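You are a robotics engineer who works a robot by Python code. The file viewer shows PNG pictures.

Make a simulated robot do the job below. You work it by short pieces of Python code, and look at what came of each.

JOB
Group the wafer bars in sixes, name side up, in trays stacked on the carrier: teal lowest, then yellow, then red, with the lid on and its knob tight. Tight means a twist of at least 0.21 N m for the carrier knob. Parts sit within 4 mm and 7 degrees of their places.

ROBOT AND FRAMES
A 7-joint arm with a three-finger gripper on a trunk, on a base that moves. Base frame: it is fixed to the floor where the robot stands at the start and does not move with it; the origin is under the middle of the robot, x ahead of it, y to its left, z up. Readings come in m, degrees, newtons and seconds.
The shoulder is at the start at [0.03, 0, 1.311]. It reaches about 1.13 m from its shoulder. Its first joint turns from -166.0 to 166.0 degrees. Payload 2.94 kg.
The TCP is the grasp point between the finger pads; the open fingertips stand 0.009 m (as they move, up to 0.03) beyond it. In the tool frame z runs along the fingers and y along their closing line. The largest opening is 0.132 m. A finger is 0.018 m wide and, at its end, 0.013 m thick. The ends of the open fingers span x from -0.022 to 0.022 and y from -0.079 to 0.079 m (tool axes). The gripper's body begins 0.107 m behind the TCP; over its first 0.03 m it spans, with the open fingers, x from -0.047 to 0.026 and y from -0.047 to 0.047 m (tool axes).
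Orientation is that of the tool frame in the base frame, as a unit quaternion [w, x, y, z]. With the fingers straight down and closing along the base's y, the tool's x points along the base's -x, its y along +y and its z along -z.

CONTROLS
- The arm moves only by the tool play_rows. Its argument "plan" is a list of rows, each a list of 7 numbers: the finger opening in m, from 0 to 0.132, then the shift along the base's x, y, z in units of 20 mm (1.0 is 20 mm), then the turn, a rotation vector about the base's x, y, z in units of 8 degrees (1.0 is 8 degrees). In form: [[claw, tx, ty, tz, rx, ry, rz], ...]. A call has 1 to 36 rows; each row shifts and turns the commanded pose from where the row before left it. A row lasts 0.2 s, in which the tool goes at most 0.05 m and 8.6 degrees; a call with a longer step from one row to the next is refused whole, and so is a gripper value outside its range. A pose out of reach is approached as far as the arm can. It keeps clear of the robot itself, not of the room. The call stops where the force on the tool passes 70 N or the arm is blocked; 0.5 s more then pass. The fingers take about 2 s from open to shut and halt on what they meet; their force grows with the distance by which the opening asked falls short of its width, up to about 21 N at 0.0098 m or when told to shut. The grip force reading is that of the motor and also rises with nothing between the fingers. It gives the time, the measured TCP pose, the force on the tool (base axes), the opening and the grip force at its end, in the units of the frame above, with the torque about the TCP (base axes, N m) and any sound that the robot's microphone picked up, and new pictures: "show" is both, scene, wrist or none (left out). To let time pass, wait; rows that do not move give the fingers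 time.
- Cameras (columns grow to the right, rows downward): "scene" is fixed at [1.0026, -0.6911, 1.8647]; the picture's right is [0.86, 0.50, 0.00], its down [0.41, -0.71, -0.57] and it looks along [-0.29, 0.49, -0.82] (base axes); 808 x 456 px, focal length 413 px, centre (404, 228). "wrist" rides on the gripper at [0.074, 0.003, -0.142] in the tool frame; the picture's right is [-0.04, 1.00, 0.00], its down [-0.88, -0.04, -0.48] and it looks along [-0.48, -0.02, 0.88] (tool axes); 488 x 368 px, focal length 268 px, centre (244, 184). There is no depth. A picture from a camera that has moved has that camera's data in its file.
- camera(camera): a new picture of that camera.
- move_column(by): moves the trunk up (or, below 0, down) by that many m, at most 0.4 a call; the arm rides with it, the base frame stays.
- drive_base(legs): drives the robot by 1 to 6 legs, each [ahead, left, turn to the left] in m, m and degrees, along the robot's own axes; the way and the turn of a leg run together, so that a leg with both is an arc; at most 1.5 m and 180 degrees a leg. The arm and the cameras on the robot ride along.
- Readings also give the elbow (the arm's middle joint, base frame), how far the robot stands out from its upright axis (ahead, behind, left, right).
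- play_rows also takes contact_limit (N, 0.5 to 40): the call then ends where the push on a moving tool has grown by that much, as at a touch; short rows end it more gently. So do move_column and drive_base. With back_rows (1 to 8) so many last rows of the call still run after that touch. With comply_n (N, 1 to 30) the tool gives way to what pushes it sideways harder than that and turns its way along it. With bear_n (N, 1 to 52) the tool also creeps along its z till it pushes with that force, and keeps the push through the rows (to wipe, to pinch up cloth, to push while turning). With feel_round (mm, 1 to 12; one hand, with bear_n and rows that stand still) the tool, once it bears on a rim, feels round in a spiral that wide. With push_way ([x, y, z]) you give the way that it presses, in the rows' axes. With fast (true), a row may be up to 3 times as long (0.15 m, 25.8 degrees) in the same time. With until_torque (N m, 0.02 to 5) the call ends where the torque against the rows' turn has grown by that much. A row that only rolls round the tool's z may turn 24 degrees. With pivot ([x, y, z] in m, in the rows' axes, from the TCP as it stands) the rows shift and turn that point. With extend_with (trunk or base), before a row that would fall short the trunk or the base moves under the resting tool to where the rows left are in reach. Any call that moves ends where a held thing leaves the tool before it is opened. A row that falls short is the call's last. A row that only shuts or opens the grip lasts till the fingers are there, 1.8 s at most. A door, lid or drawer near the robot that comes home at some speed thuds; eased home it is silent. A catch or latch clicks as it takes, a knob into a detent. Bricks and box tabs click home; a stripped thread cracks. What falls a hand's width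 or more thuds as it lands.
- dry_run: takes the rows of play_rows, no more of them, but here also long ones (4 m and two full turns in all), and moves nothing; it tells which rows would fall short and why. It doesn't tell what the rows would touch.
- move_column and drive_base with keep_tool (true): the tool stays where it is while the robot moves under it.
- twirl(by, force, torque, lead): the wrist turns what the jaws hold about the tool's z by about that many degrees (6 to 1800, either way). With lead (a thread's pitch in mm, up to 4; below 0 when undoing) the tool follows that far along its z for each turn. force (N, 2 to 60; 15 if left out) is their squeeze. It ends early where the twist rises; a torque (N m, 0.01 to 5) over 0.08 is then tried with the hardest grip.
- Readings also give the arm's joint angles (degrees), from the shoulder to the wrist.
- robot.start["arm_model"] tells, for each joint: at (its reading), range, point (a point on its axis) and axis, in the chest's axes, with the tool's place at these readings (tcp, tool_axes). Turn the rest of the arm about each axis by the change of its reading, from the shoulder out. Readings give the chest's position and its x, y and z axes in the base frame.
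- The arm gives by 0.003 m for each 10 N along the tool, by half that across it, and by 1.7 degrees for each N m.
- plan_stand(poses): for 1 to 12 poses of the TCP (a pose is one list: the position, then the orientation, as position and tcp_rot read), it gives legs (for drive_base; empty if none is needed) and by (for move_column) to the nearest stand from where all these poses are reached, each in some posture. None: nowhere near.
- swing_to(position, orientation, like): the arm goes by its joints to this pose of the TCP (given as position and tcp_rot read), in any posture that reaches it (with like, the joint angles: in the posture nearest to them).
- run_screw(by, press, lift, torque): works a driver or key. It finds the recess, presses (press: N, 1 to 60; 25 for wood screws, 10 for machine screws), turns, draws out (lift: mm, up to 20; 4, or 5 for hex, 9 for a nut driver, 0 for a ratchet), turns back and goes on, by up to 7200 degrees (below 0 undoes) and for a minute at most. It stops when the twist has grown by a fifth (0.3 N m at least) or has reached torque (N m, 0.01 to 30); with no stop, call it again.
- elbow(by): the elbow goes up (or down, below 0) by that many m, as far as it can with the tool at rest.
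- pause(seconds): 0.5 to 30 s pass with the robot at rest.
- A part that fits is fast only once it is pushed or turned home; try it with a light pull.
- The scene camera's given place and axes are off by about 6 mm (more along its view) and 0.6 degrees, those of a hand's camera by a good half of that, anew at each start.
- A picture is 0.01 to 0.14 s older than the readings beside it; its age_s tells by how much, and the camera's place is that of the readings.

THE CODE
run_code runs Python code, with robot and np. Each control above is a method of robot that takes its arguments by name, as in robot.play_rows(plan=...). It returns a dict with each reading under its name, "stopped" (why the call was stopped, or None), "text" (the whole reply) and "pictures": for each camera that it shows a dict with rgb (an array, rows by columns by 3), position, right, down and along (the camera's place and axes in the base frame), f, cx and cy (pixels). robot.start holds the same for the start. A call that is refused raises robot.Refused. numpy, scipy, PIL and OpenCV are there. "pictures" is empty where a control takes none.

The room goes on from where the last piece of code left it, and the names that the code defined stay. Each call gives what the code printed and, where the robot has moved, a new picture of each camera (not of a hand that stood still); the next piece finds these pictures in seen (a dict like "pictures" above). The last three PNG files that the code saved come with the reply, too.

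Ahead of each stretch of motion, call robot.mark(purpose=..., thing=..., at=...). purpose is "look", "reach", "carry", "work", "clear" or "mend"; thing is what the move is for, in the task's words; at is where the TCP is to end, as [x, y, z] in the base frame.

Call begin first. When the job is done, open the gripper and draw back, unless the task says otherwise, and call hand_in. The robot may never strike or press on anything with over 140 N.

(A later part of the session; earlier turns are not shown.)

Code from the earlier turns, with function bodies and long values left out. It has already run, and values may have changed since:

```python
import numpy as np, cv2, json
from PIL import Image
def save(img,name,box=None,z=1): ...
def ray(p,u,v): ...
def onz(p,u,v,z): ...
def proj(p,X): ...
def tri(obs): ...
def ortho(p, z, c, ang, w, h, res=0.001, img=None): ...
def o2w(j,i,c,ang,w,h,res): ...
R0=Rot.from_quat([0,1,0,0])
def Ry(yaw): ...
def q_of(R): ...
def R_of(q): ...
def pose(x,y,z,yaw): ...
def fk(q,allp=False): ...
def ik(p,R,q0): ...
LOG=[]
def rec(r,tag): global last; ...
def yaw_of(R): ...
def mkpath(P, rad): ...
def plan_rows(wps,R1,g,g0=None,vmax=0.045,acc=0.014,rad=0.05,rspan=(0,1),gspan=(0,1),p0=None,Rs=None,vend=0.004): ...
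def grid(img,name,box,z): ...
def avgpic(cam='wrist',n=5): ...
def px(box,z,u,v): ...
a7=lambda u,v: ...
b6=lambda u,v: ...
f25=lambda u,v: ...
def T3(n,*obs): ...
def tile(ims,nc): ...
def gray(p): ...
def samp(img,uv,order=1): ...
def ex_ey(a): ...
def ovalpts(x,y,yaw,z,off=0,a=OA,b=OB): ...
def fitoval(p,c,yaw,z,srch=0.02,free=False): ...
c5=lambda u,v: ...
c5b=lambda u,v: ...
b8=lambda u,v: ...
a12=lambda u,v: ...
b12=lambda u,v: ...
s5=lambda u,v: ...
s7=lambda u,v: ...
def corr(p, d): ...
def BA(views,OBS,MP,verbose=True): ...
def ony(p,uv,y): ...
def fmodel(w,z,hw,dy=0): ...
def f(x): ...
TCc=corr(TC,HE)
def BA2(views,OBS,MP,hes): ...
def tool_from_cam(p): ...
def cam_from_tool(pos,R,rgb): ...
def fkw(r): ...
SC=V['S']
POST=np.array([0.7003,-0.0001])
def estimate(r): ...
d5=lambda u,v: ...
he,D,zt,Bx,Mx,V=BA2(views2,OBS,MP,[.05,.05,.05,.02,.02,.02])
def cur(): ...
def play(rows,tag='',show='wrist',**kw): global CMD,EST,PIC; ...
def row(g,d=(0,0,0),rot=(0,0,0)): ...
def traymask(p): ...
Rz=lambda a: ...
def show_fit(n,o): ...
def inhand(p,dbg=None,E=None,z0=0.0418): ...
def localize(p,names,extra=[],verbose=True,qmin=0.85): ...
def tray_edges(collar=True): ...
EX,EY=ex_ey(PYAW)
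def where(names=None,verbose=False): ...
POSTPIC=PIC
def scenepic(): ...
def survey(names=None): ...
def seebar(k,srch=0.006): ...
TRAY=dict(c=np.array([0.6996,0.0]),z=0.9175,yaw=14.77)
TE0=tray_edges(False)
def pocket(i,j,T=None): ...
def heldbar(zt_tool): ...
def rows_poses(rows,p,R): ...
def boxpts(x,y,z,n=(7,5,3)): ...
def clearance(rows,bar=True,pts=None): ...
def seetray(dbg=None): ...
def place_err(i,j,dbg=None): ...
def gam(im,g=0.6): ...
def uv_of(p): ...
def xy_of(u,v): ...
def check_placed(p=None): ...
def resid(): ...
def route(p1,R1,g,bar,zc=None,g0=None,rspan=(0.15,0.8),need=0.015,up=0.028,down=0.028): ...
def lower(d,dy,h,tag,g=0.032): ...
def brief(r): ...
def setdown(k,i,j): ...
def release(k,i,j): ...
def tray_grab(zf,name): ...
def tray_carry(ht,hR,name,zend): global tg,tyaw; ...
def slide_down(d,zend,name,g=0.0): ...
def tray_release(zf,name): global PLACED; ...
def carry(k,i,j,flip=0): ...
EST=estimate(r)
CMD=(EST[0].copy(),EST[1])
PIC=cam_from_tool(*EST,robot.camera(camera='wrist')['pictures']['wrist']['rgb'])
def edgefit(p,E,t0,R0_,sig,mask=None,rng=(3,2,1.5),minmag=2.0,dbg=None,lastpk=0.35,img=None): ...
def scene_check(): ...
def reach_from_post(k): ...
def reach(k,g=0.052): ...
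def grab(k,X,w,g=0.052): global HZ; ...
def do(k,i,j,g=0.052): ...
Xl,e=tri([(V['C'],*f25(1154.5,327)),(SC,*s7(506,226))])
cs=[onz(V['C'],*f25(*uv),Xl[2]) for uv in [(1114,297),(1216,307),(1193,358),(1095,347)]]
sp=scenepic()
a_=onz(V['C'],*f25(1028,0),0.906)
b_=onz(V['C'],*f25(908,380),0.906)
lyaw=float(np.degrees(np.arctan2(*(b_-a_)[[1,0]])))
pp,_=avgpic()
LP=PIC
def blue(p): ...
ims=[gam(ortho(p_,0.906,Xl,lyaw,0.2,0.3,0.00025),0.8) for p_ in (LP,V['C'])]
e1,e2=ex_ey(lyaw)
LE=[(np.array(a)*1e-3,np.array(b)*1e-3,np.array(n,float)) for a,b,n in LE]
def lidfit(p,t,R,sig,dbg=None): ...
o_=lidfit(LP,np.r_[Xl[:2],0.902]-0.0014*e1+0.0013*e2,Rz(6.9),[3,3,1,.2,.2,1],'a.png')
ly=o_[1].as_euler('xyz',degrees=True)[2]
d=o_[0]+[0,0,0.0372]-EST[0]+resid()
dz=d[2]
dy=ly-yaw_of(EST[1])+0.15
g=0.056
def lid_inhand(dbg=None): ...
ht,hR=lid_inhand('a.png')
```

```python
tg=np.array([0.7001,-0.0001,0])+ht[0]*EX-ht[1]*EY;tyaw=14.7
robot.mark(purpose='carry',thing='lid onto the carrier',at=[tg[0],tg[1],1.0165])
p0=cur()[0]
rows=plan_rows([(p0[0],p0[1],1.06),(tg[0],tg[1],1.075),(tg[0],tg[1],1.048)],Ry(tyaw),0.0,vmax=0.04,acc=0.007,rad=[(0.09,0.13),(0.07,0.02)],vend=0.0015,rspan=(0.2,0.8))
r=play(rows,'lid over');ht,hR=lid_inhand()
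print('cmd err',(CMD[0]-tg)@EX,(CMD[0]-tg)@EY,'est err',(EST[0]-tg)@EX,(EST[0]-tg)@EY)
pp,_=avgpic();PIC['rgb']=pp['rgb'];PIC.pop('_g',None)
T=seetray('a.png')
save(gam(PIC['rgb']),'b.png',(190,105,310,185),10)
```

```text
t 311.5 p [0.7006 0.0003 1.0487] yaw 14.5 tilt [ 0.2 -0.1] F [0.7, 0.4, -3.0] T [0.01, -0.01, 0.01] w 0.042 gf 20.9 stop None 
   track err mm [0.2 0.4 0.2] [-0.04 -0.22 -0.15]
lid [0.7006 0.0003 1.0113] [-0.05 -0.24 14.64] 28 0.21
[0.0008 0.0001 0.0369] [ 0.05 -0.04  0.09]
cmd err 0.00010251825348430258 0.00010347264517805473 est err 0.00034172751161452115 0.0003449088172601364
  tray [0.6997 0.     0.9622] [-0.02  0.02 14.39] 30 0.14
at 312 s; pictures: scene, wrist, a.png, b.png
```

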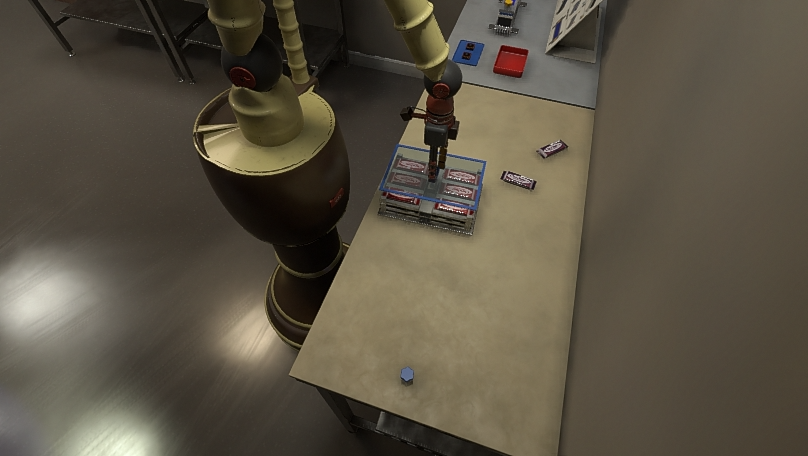

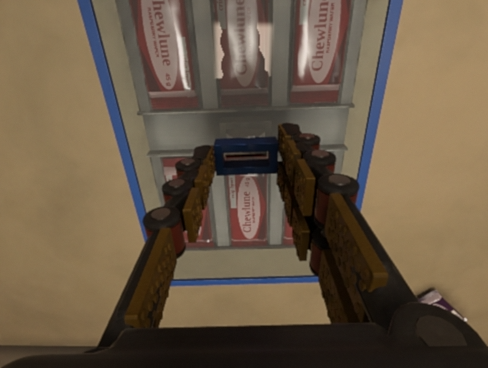

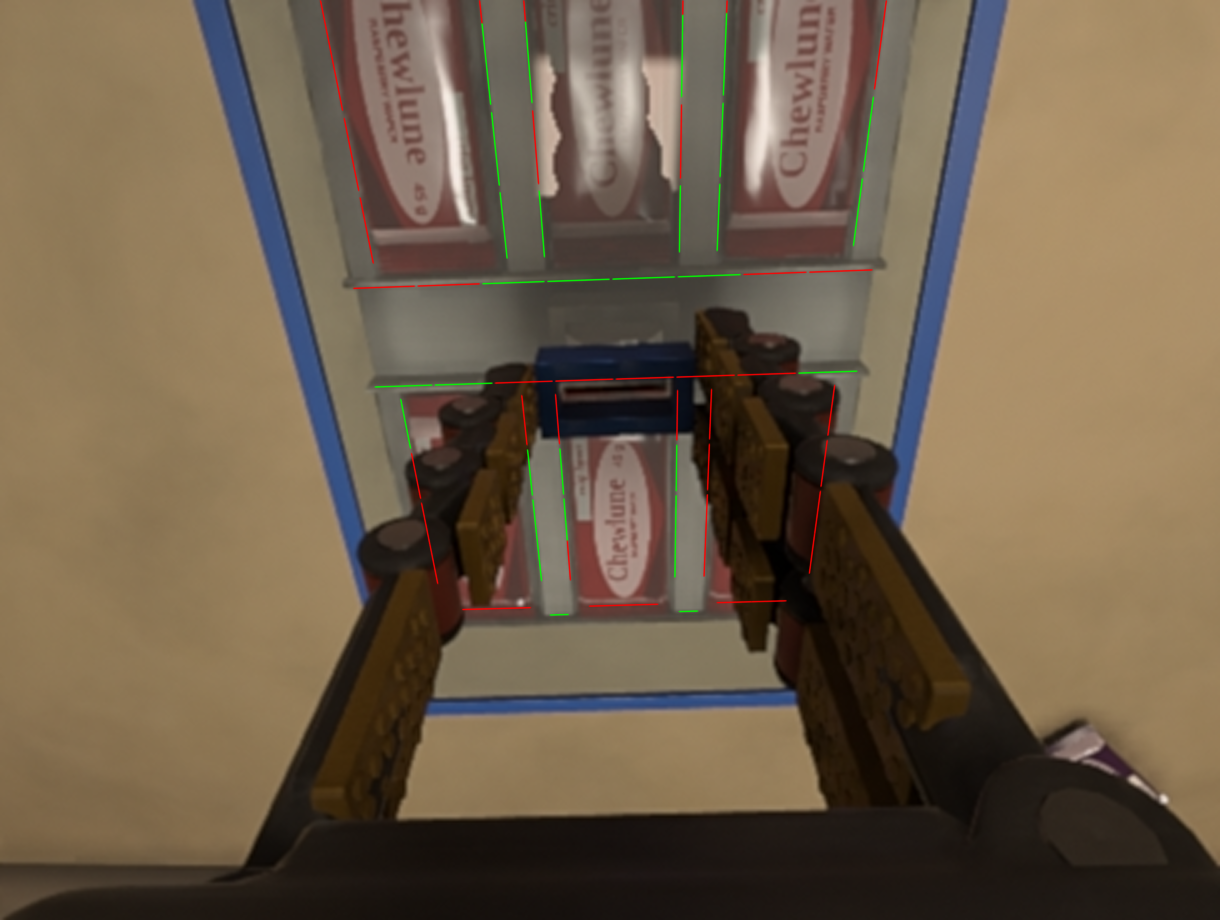

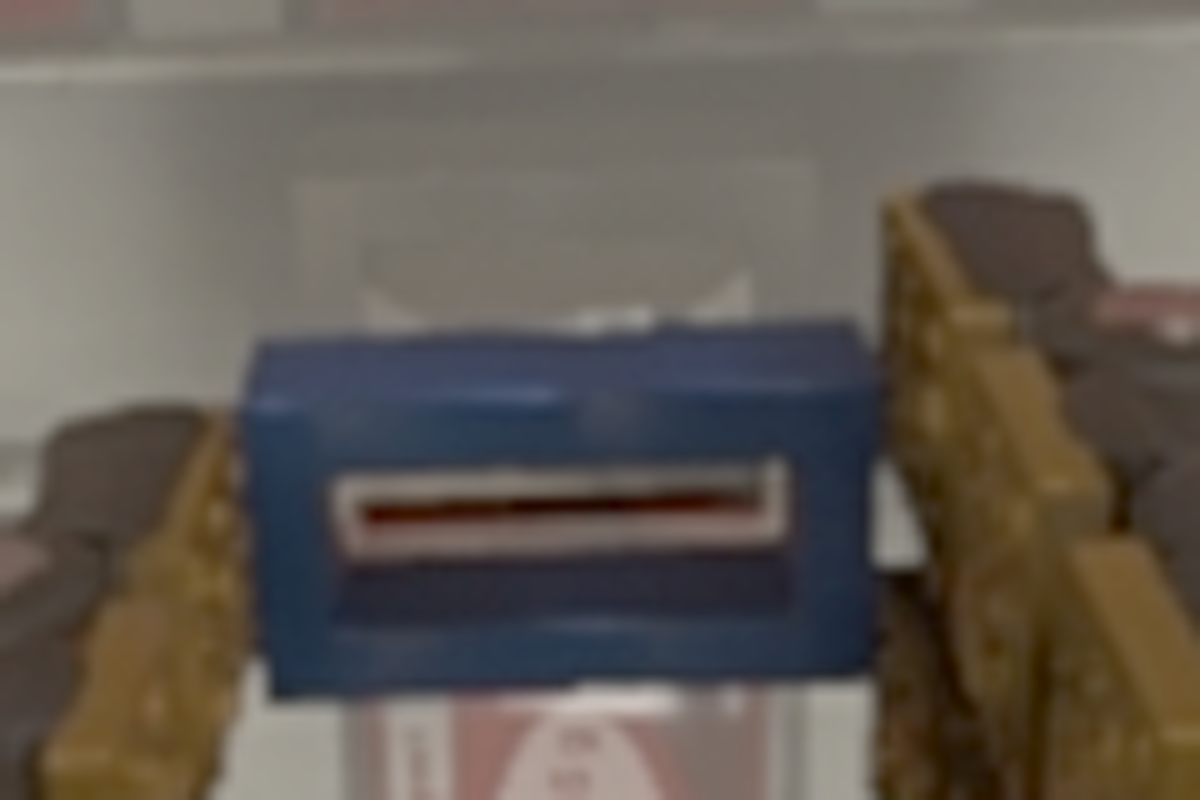

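```python
rows=[row(0,-0.0003*EX+[0,0,-0.003])]+[row(0,(0,0,-0.003))]*8+[row(0,(0,0,-0.002))]*4
r=play(rows,'lid down2',contact_limit=5);ht,hR=lid_inhand();T=seetray()
save(gam(PIC['rgb']),'b.png',(190,115,310,195),10)
```

```text
t 313.4 p [0.7013 0.0006 1.0334] yaw 14.6 tilt [ 0.  -0.1] F [-0.6, 0.7, -2.7] T [0.04, 0.04, 0.03] w 0.042 gf 20.9 stop stopped in row 7: the force on the tool changed by as much as was aske 
lid [ 0.7003 -0.0001  0.9968] [-0.08 -0.05 14.61] 25 0.1
[0.0011 0.0001 0.0369] [ 0.04 -0.07  0.08]
  tray [ 0.6995 -0.0001  0.9619] [ 0.    0.05 14.3 ] 27 0.2
at 313 s; pictures: scene, wrist, b.png
```

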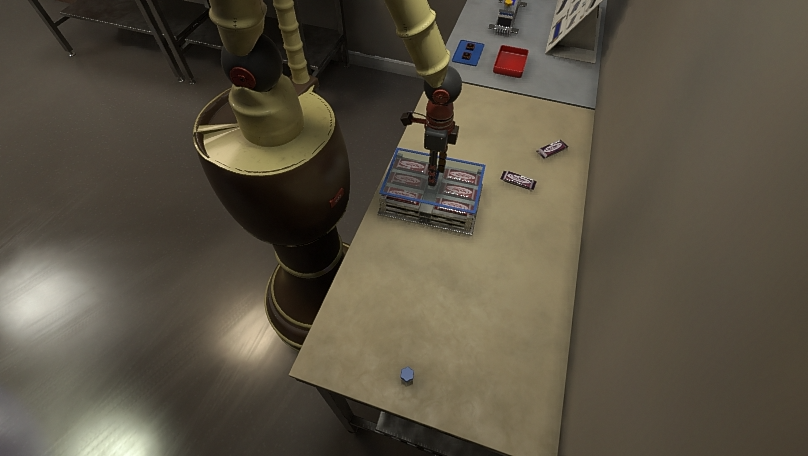

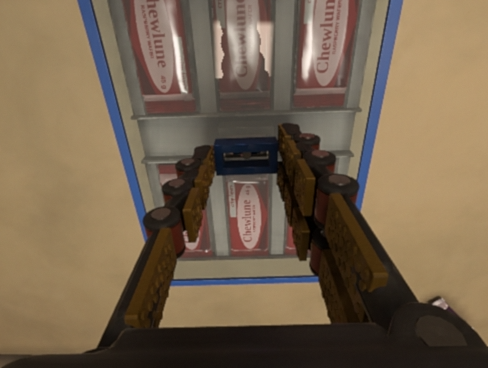

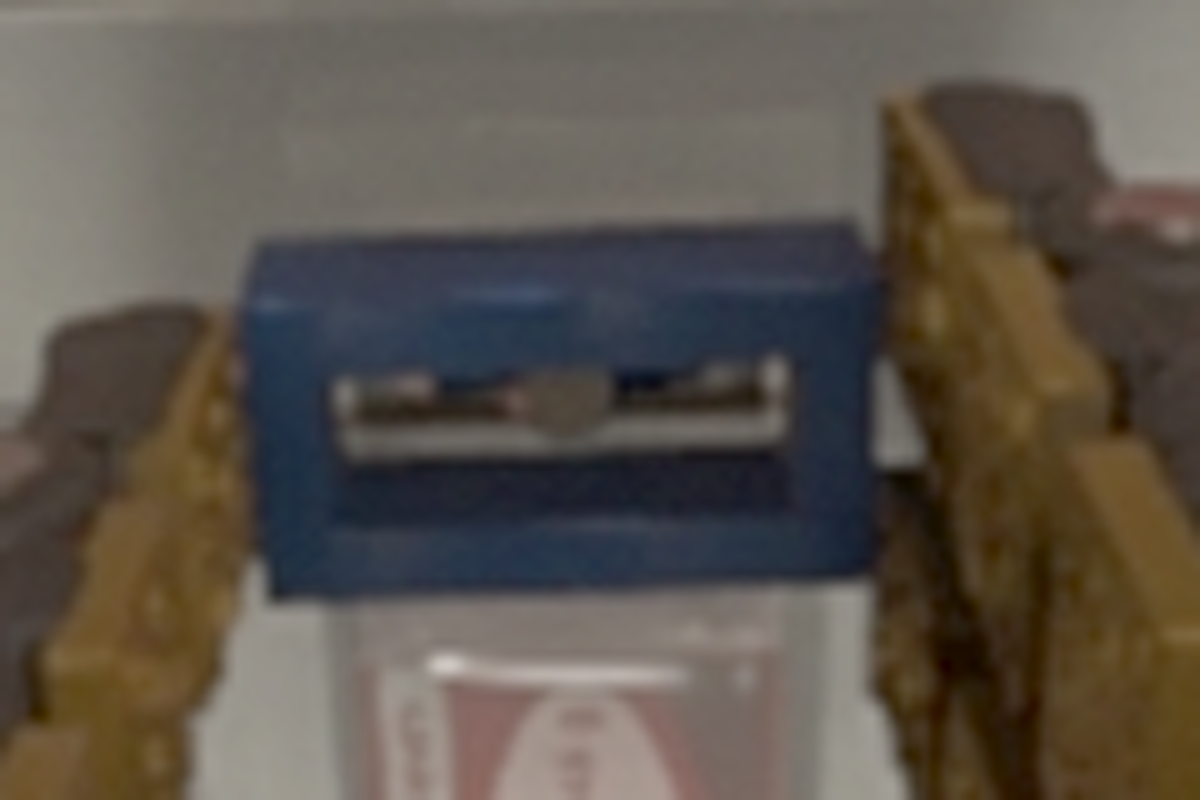

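```python
pp,_=avgpic(n=8);PIC['rgb']=pp['rgb'];PIC.pop('_g',None)
z10=lambda u,v:px((190,115),10,u,v)
# stud top in tray frame from earlier views
obs=[]
for tag,uv in [('r4 rel',(484/2,58/2)),('r6 rel',(234/2,65/2)),('r2 rel',(500/2,542/2)),('third tray down',(110+543/4,100+303/4))]:
    p_=[l['cam'] for l in LOG if l['tag']==tag][-1]
    o_=edgefit(p_,TE0,np.r_[TRAY['c'],TRAY['z']],Rz(TRAY['yaw']),[2,2,.7,.15,.15,1],traymask(p_))
    q=dict(p_);q['position']=p_['position']-o_[0]+np.r_[TRAY['c'],TRAY['z']];obs.append((q,*uv))
print(tri(obs));print(tri([([l['cam'] for l in LOG if l['tag']==t][-1],o[1],o[2]) for t,o in zip(['r4 rel','r6 rel','r2 rel','third tray down'],obs)]))
print(EST[0])
for zt_ in (0.028,0.0294,0.031): print('stud',onz(TCc,*z10(565,395),zt_).round(4))
for zt_ in (0.021,0.022,0.023): print('slot',[onz(TCc,*z10(*uv),zt_).round(4)[:2] for uv in [(328,377),(796,360),(793,514),(337,530)]])
ims=[gam(ortho(PIC,z,EST[0],yaw_of(EST[1]),0.06,0.05,0.0001)) for z in (EST[0][2]-0.022,1.004)]
Image.fromarray(np.hstack(ims)).save('a.png')
save(gam([l['cam'] for l in LOG if l['tag']=='r4 rel'][-1]['rgb'],0.9),'b.png',(195,0,295,65),10)
save(gam(POSTPIC['rgb'],0.7),'c.png',(205,165,290,240),12)
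```

```text
(array([ 0.69932247, -0.00042587,  1.00300933]), [array([0.2, 0.7]), array([-1. ,  1.1]), array([0.4, 0.6]), array([ 0.1, -1.9])])
(array([ 0.70028767, -0.00013894,  1.00073698]), [array([0.8, 0.1]), array([1.3, 0.1]), array([-0.8,  1. ]), array([-0.4, -1. ])])
[0.70135663 0.0001783  1.03367602]
stud [0.0019 0.0003 0.028 ]
stud [0.0014 0.0003 0.0294]
stud [0.0007 0.0003 0.031 ]
slot [array([ 0.0066, -0.0149]), array([0.0066, 0.0152]), array([-0.0042,  0.0151]), array([-0.0042, -0.0151])]
slot [array([ 0.0062, -0.015 ]), array([0.0062, 0.0153]), array([-0.0047,  0.0152]), array([-0.0047, -0.0152])]
slot [array([ 0.0058, -0.0151]), array([0.0058, 0.0154]), array([-0.0052,  0.0153]), array([-0.0052, -0.0153])]
at 313 s; pictures: a.png, b.png, c.png
```

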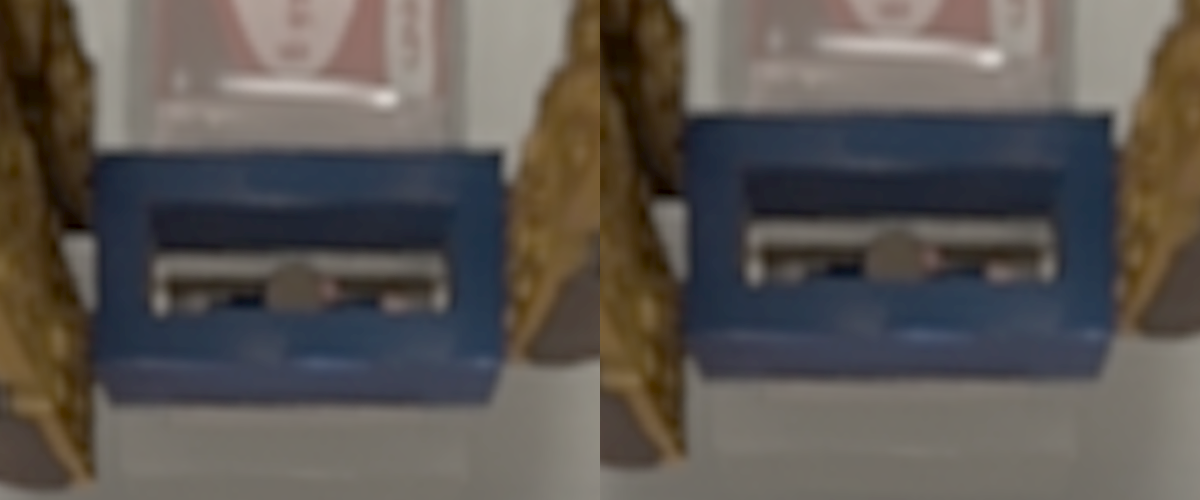

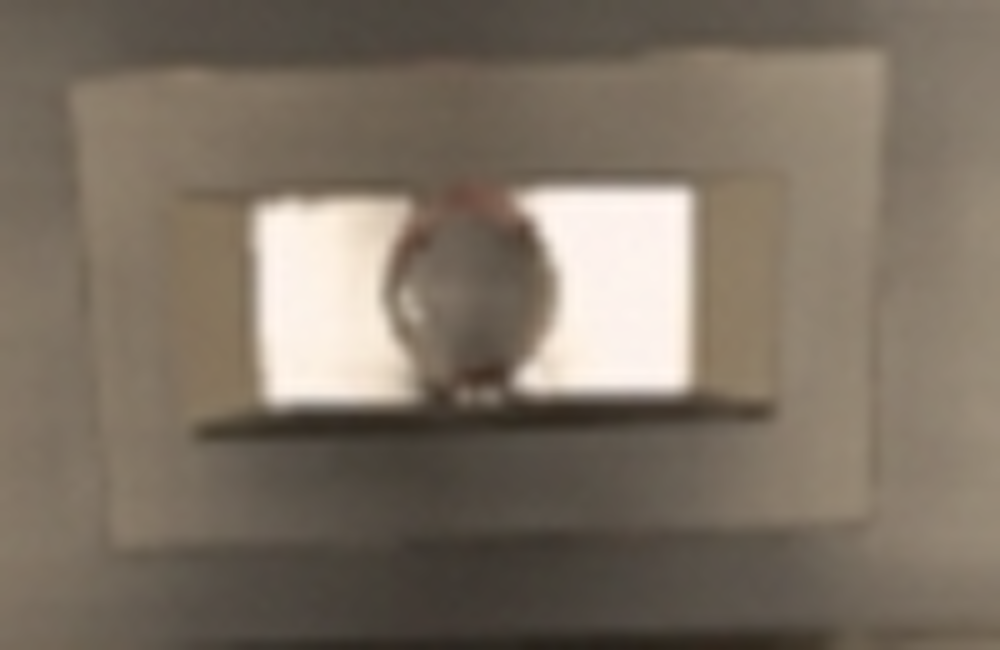

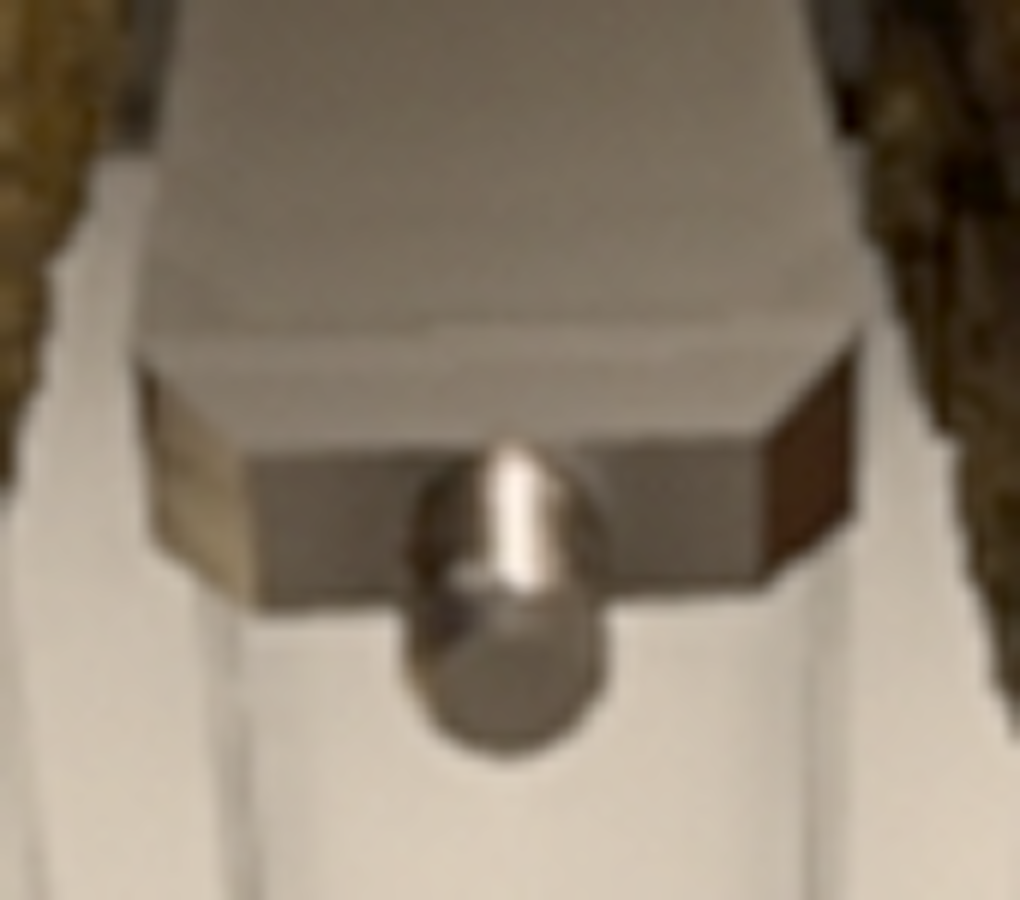

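```python
rows=[row(0,-0.0002*EX+[0,0,-0.001],(0,0,0.1))]+[row(0,(0,0,-0.001))]*5+[row(0,(0,0,-0.002))]*7
r=play(rows,'lid down3',contact_limit=5);ht,hR=lid_inhand();T=seetray()
save(gam(PIC['rgb']),'b.png',(190,115,310,195),10)
```

```text
t 314.7 p [0.7026 0.0011 1.0333] yaw 15.1 tilt [ 0.  -0.2] F [-1.4, -1.0, -1.4] T [0.0, 0.04, 0.0] w 0.042 gf 20.4 stop stopped in row 4: the force on the tool changed by as much as was aske 
lid [0.7014 0.0007 0.9965] [-0.19 -0.06 15.15] 25 0.1
[0.0011 0.0001 0.0369] [ 0.02 -0.08  0.09]
  tray [ 0.7009 -0.0005  0.9613] [-0.06  0.08 14.37] 23 0.14
at 315 s; pictures: scene, wrist, b.png
```

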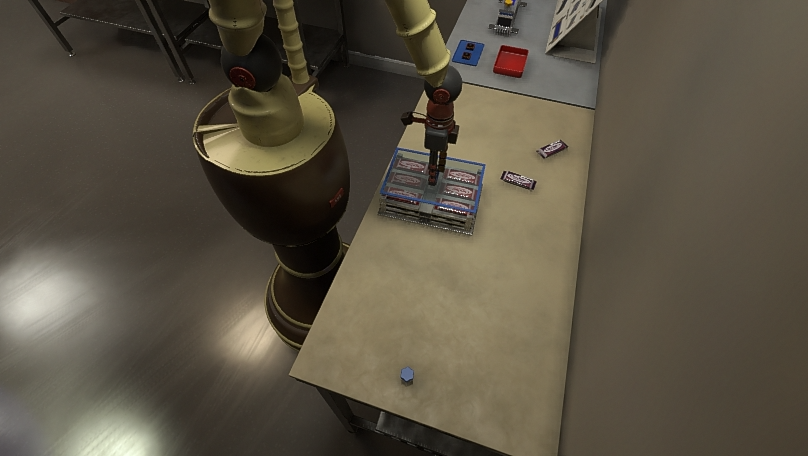

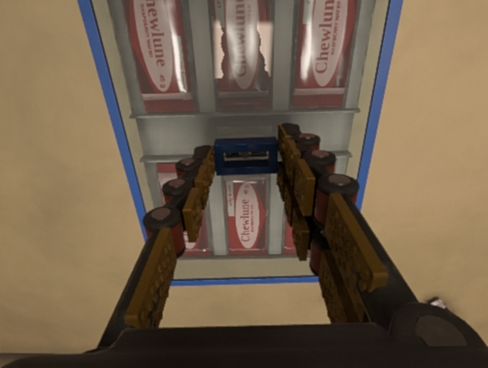

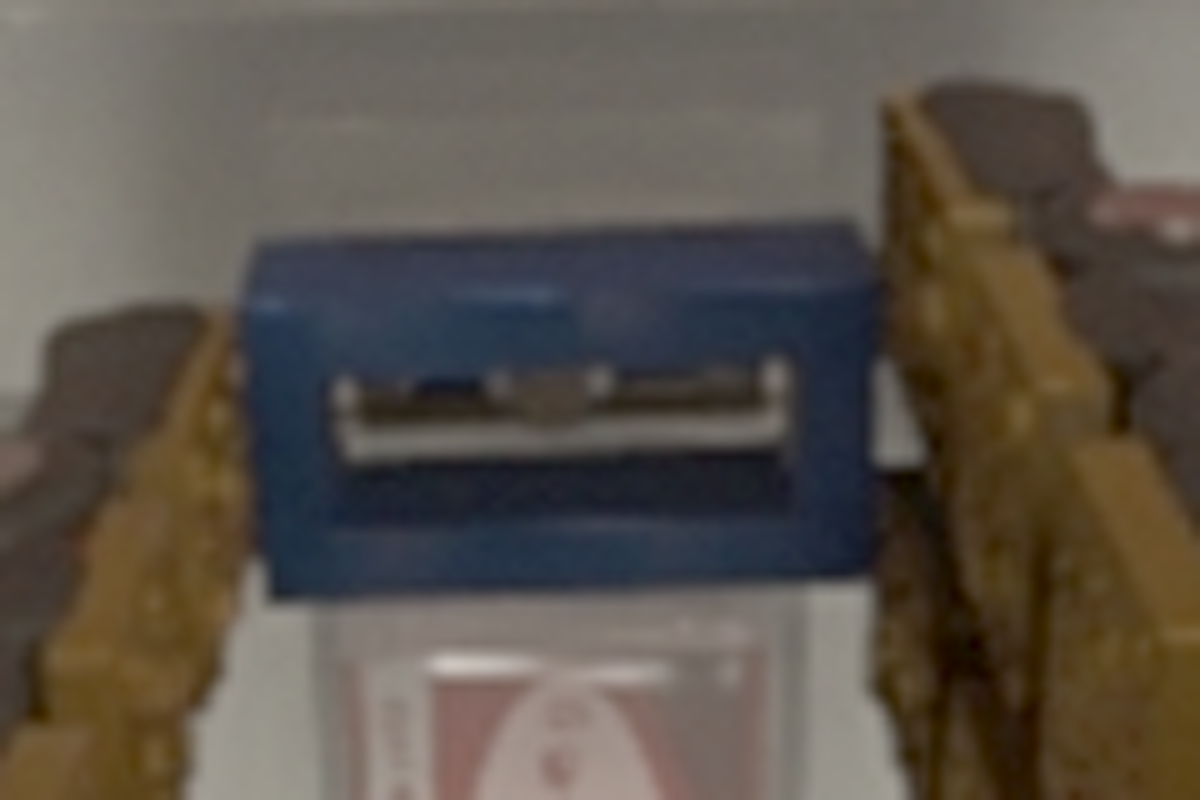

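```python
rows=[row(0,-0.0015*EX-0.0003*EY,(0,0,-0.15)),row(0,(0,0,-0.0005))]+[row(0,(0,0,-0.001))]*3+[row(0,(0,0,-0.002))]*8
r=play(rows,'lid down4',contact_limit=5);ht,hR=lid_inhand();T=seetray()
save(gam(PIC['rgb']),'b.png',(190,115,310,195),10)
```

```text
t 317.4 p [0.6999 0.0004 1.0229] yaw 14.8 tilt [ 0.6 -0. ] F [2.0, 0.4, -2.8] T [0.0, -0.08, -0.01] w 0.042 gf 21.4 stop stopped in row 11: the force on the tool changed by as much as was ask 
lid [0.6995 0.0001 0.9861] [-0.11 -0.63 14.91] 25 0.08
[0.001  0.0001 0.0369] [ 0.01 -0.06  0.08]
  tray [0.7004 0.0003 0.9618] [-0.02  0.1  14.34] 30 0.19
at 317 s; pictures: scene, wrist, b.png
```

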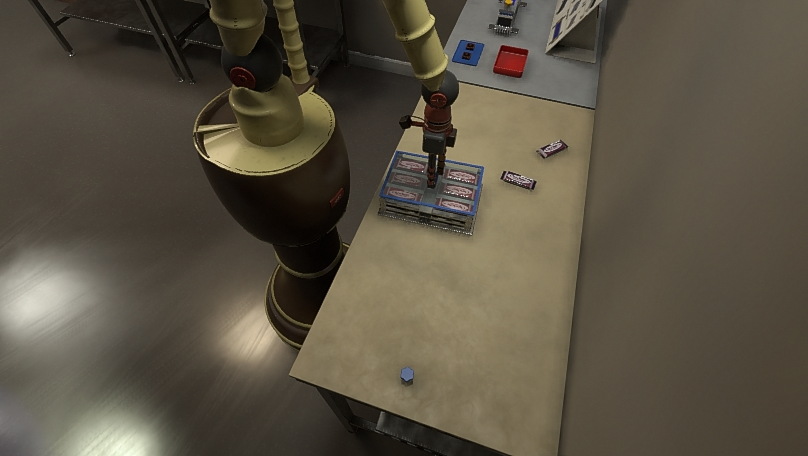

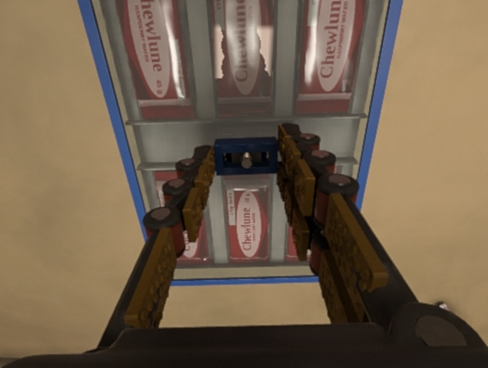

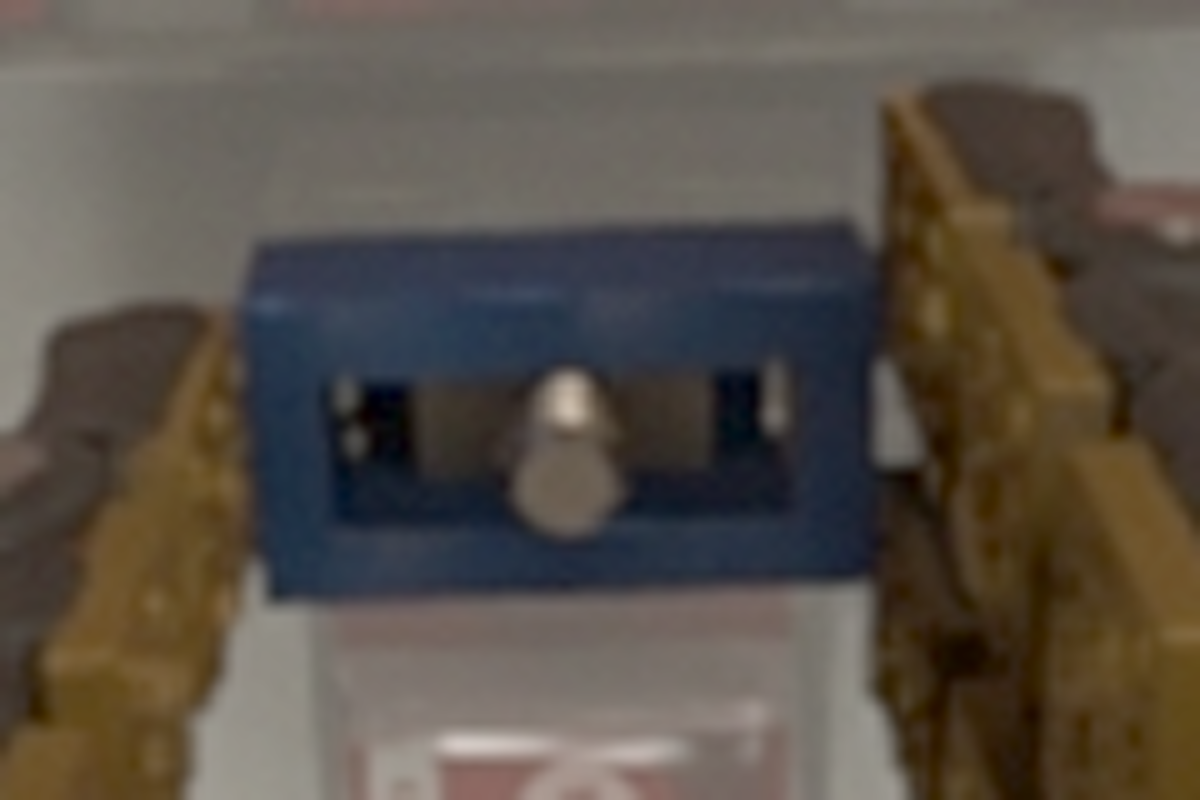

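```python
rows=[row(0,0.0009*EX+[0,0,-0.0005])]+[row(0,(0,0,-0.0015))]*6
r=play(rows,'lid down5',contact_limit=6);ht,hR=lid_inhand();T=seetray()
save(gam(PIC['rgb']),'b.png',(190,115,310,195),10)
```

```text
t 319.2 p [ 0.6997 -0.0011  1.0182] yaw 14.8 tilt [ 0.1 -0.1] F [2.9, 0.4, -1.9] T [0.04, -0.24, 0.01] w 0.042 gf 21.0 stop stopped in row 6: the force on the tool changed by as much as was aske 
lid [ 0.6987 -0.0009  0.9813] [-0.04 -0.13 14.87] 25 0.08
[0.0011 0.0001 0.0369] [ 0.03 -0.01  0.08]
  tray [ 0.6993 -0.0007  0.9618] [ 0.02  0.1  14.29] 31 0.33
at 319 s; pictures: scene, wrist, b.png
```

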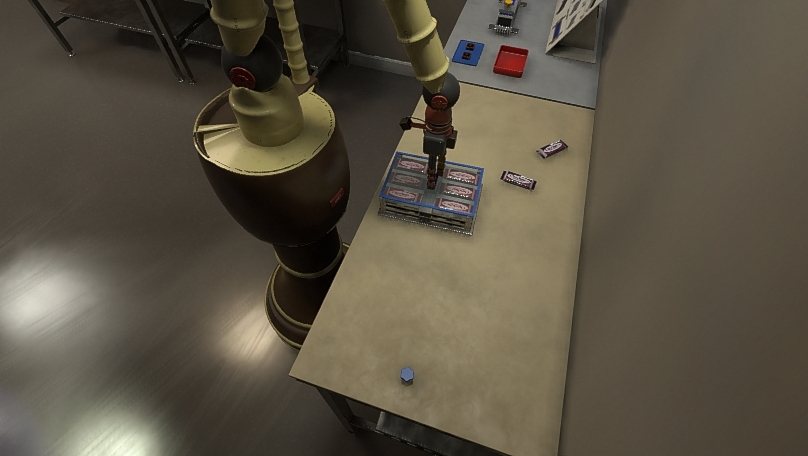

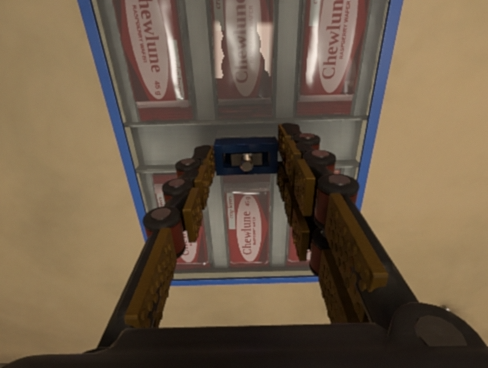

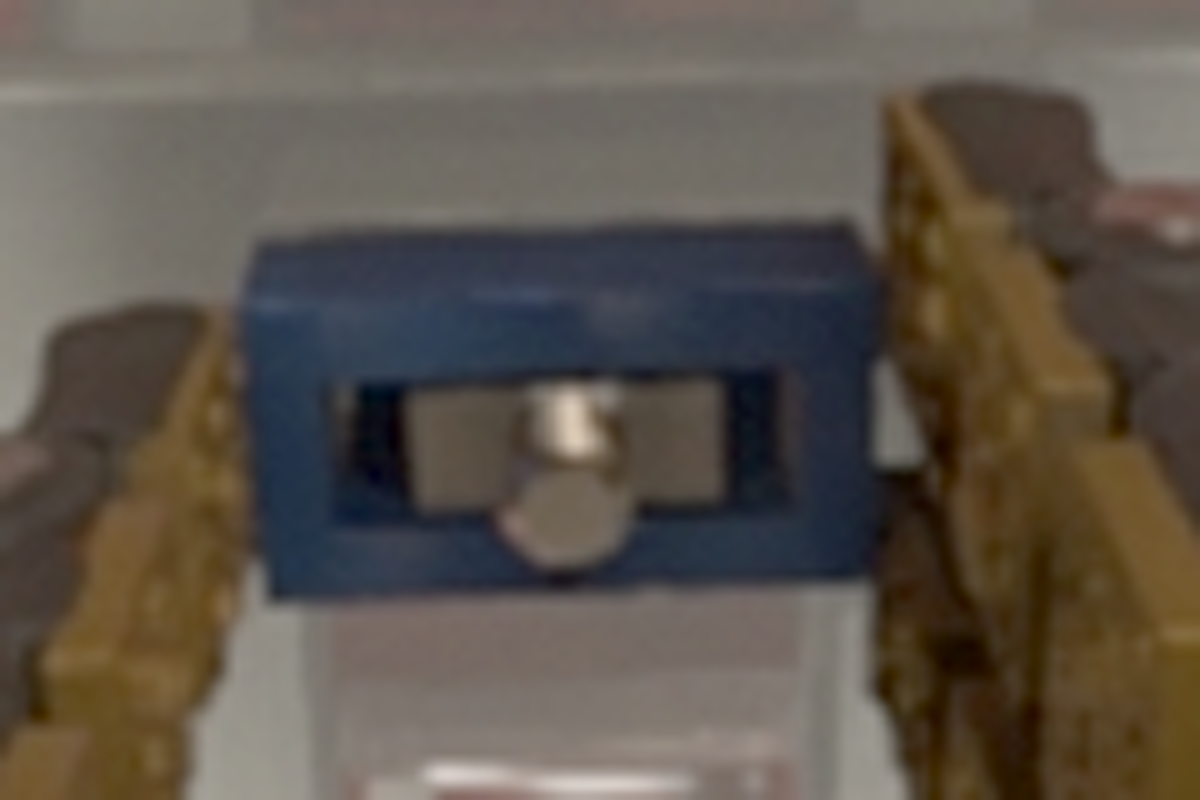

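```python
robot.mark(purpose='clear',thing='lid',at=[0.70,0.0,1.06])
r=play([row(0.054,0.0005*EX),row(0.054)],'lid open')
pp,_=avgpic(n=8);PIC['rgb']=pp['rgb'];PIC.pop('_g',None);LIDREF=PIC
o_=lidfit(PIC,np.r_[POST,0.98],Rz(14.8),[3,3,2,.5,.5,1]);LIDFIT=o_;T=seetray()
save(gam(PIC['rgb']),'b.png',(190,115,310,195),10)
sp=scenepic()
Xk,e=tri([(SC,290+469/4,210+656/4),(V['W1'],*f25(751,482)),(V['W0'],*f25(479,720))]);print(Xk,e)
vs=[sp,V['W1'],V['W0']]+[l['cam'] for l in LOG if l['tag'] in('t5 pre','r2 pre','r2 down')]
Image.fromarray(tile([gam(ortho(p_,Xk[2],Xk,0,0.07,0.07,0.00015),0.8) for p_ in vs],3)).save('a.png')
for p_ in vs: print((p_['position']-Xk).round(3))
```

```text
t 320.4 p [ 0.7004 -0.0005  1.0194] yaw 14.8 tilt [ 0.1 -0.2] F [1.3, -0.6, 1.0] T [0.02, -0.03, 0.01] w 0.054 gf 0.1 stop None 
   track err mm [ 0.9 -0.1  0.6] [-0.16 -0.02  0.  ]
lid [ 0.6996 -0.0007  0.9825] [-0.08 -0.16 14.89] 23 0.09
  tray [ 0.7003 -0.0004  0.9627] [-0.03  0.2  14.34] 32 0.35
[ 0.88711825 -0.47392487  0.91800732] [array([-0.2,  0.3]), array([ 0.2, -0.1]), array([0.1, 0.2])]
[ 0.117 -0.215  0.946]
[-0.279 -0.109  0.476]
[-0.554  0.153  0.477]
[-0.199 -0.078  0.18 ]
[-0.196  0.03   0.179]
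[-0.196  0.029  0.162]
at 320 s; pictures: scene, wrist, b.png, a.png
```

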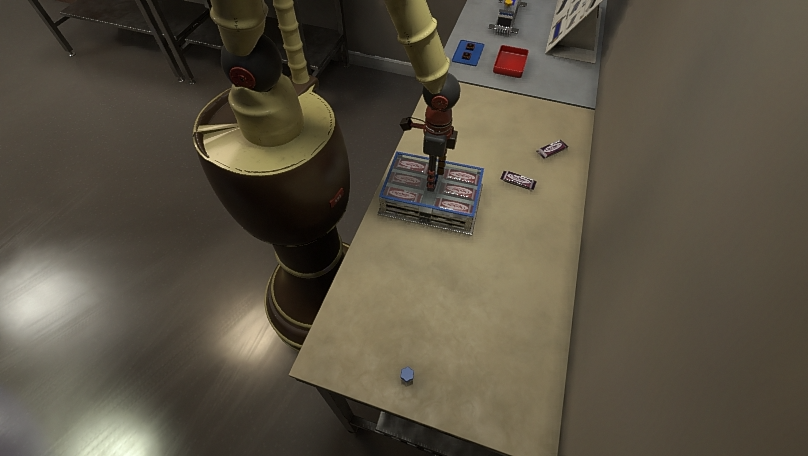

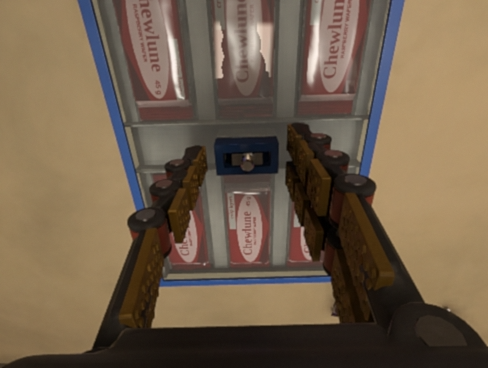

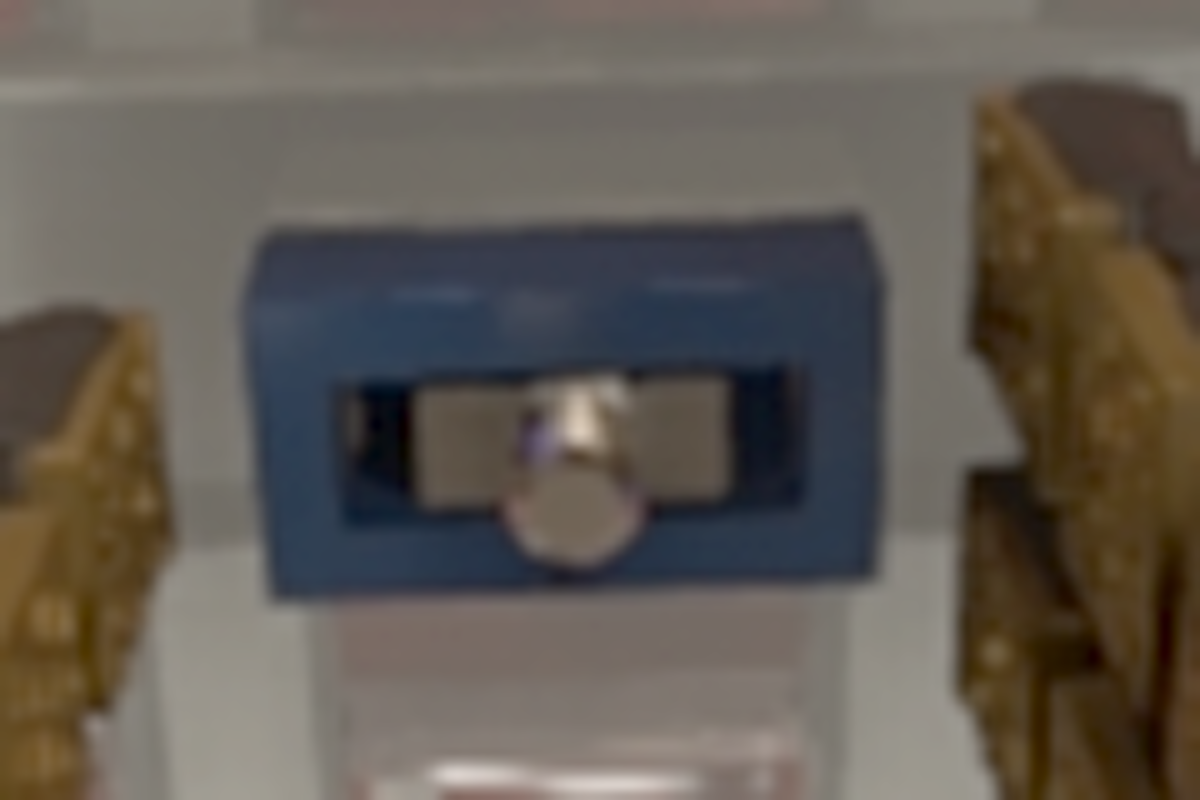

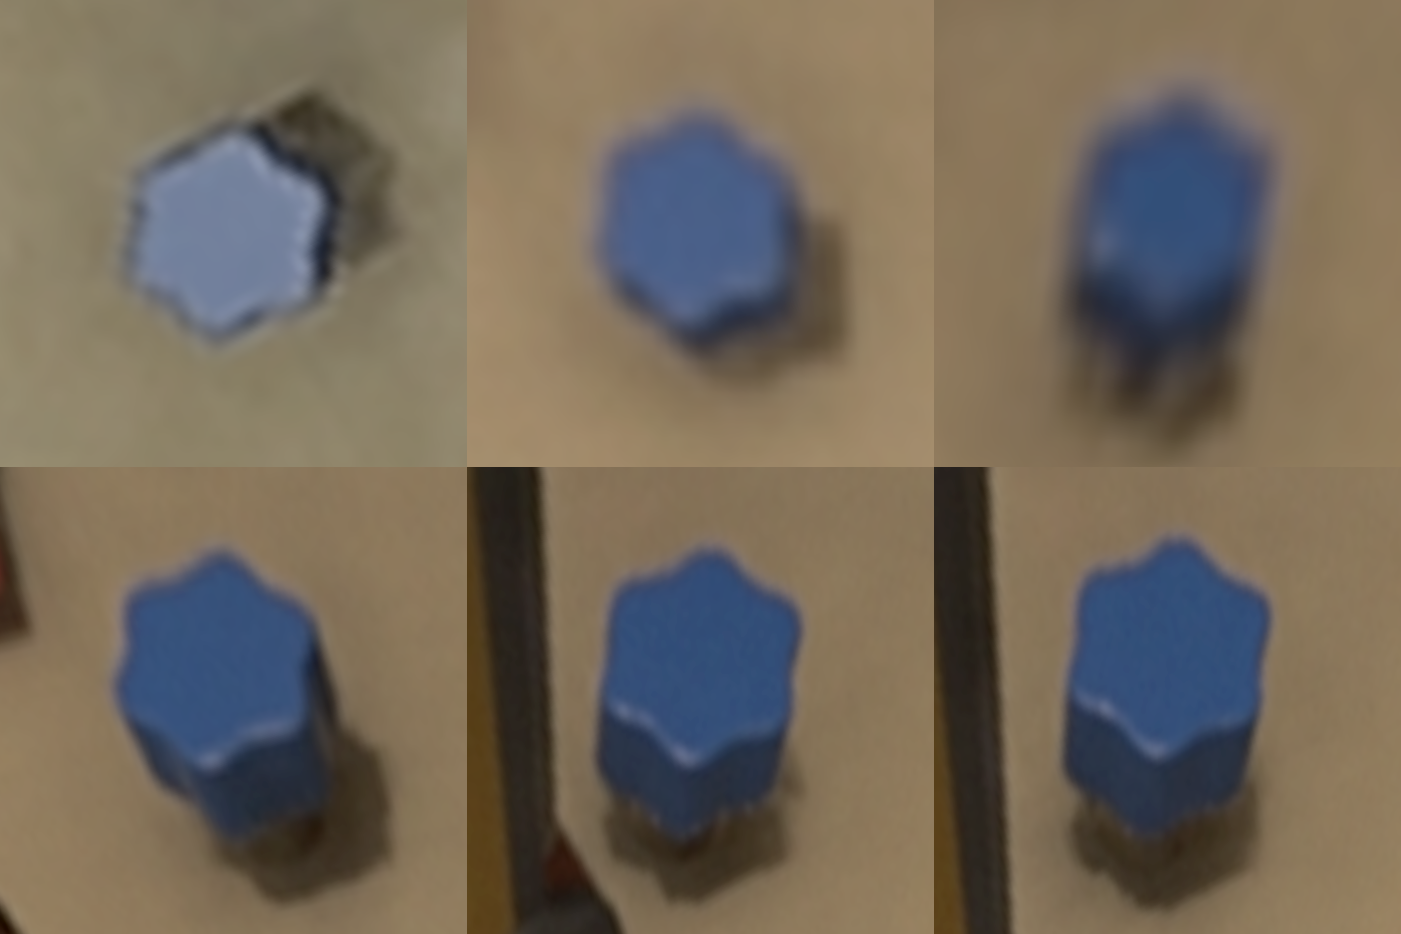

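```python
ob=[]
for p_,(u,v) in zip([vs[0],vs[3],vs[4],vs[5]],[(226,232),(216,657-467),(699-467,655-467),(1168-934,648-467)]):
    X=np.r_[o2w(u,v,Xk,0,0.07005,0.07005,0.00015),Xk[2]];ob.append((p_,*proj(p_,X)))
KN,e=tri(ob);print(KN,e)
robot.mark(purpose='reach',thing='carrier knob',at=[KN[0],KN[1],0.941])
p0=cur()[0]
rows=plan_rows([(p0[0],p0[1],1.078),(KN[0],KN[1],1.05),(KN[0],KN[1],KN[2]+0.042)],Ry(115),0.046,g0=0.054,gspan=(0.15,1),rad=[(0.033,0.07),(0.1,0.07)],rspan=(0.1,0.85),acc=0.009,vend=0.0015)
print(len(rows),robot.dry_run(plan=rows)['text'])
r=play(rows,'knob pre');print(r['joint angles'])
pp,_=avgpic(n=5);PIC['rgb']=pp['rgb']
Image.fromarray(gam(ortho(PIC,KN[2],KN,115,0.07,0.07,0.0001))).save('a.png')
```

```text
[ 0.88820431 -0.47333044  0.92298959] [array([ 0.2, -0.2]), array([0.1, 0.2]), array([-0.5, -0.3]), array([-0.1, -0.5])]
22 every row is in reach
t 325.9 p [ 0.8889 -0.4719  0.9649] yaw 114.7 tilt [-0.3  0. ] F [-0.7, -0.1, 0.1] T [0.0, -0.03, 0.02] w 0.0455 gf 0.1 stop None 
   track err mm [ 0.6  1.4 -0.3] [ 0.04  0.27 -0.31]
[28.6, 38.5, 31.5, 69.9, 0.1, 40.1, -143.3]
at 326 s; pictures: scene, wrist, a.png
```

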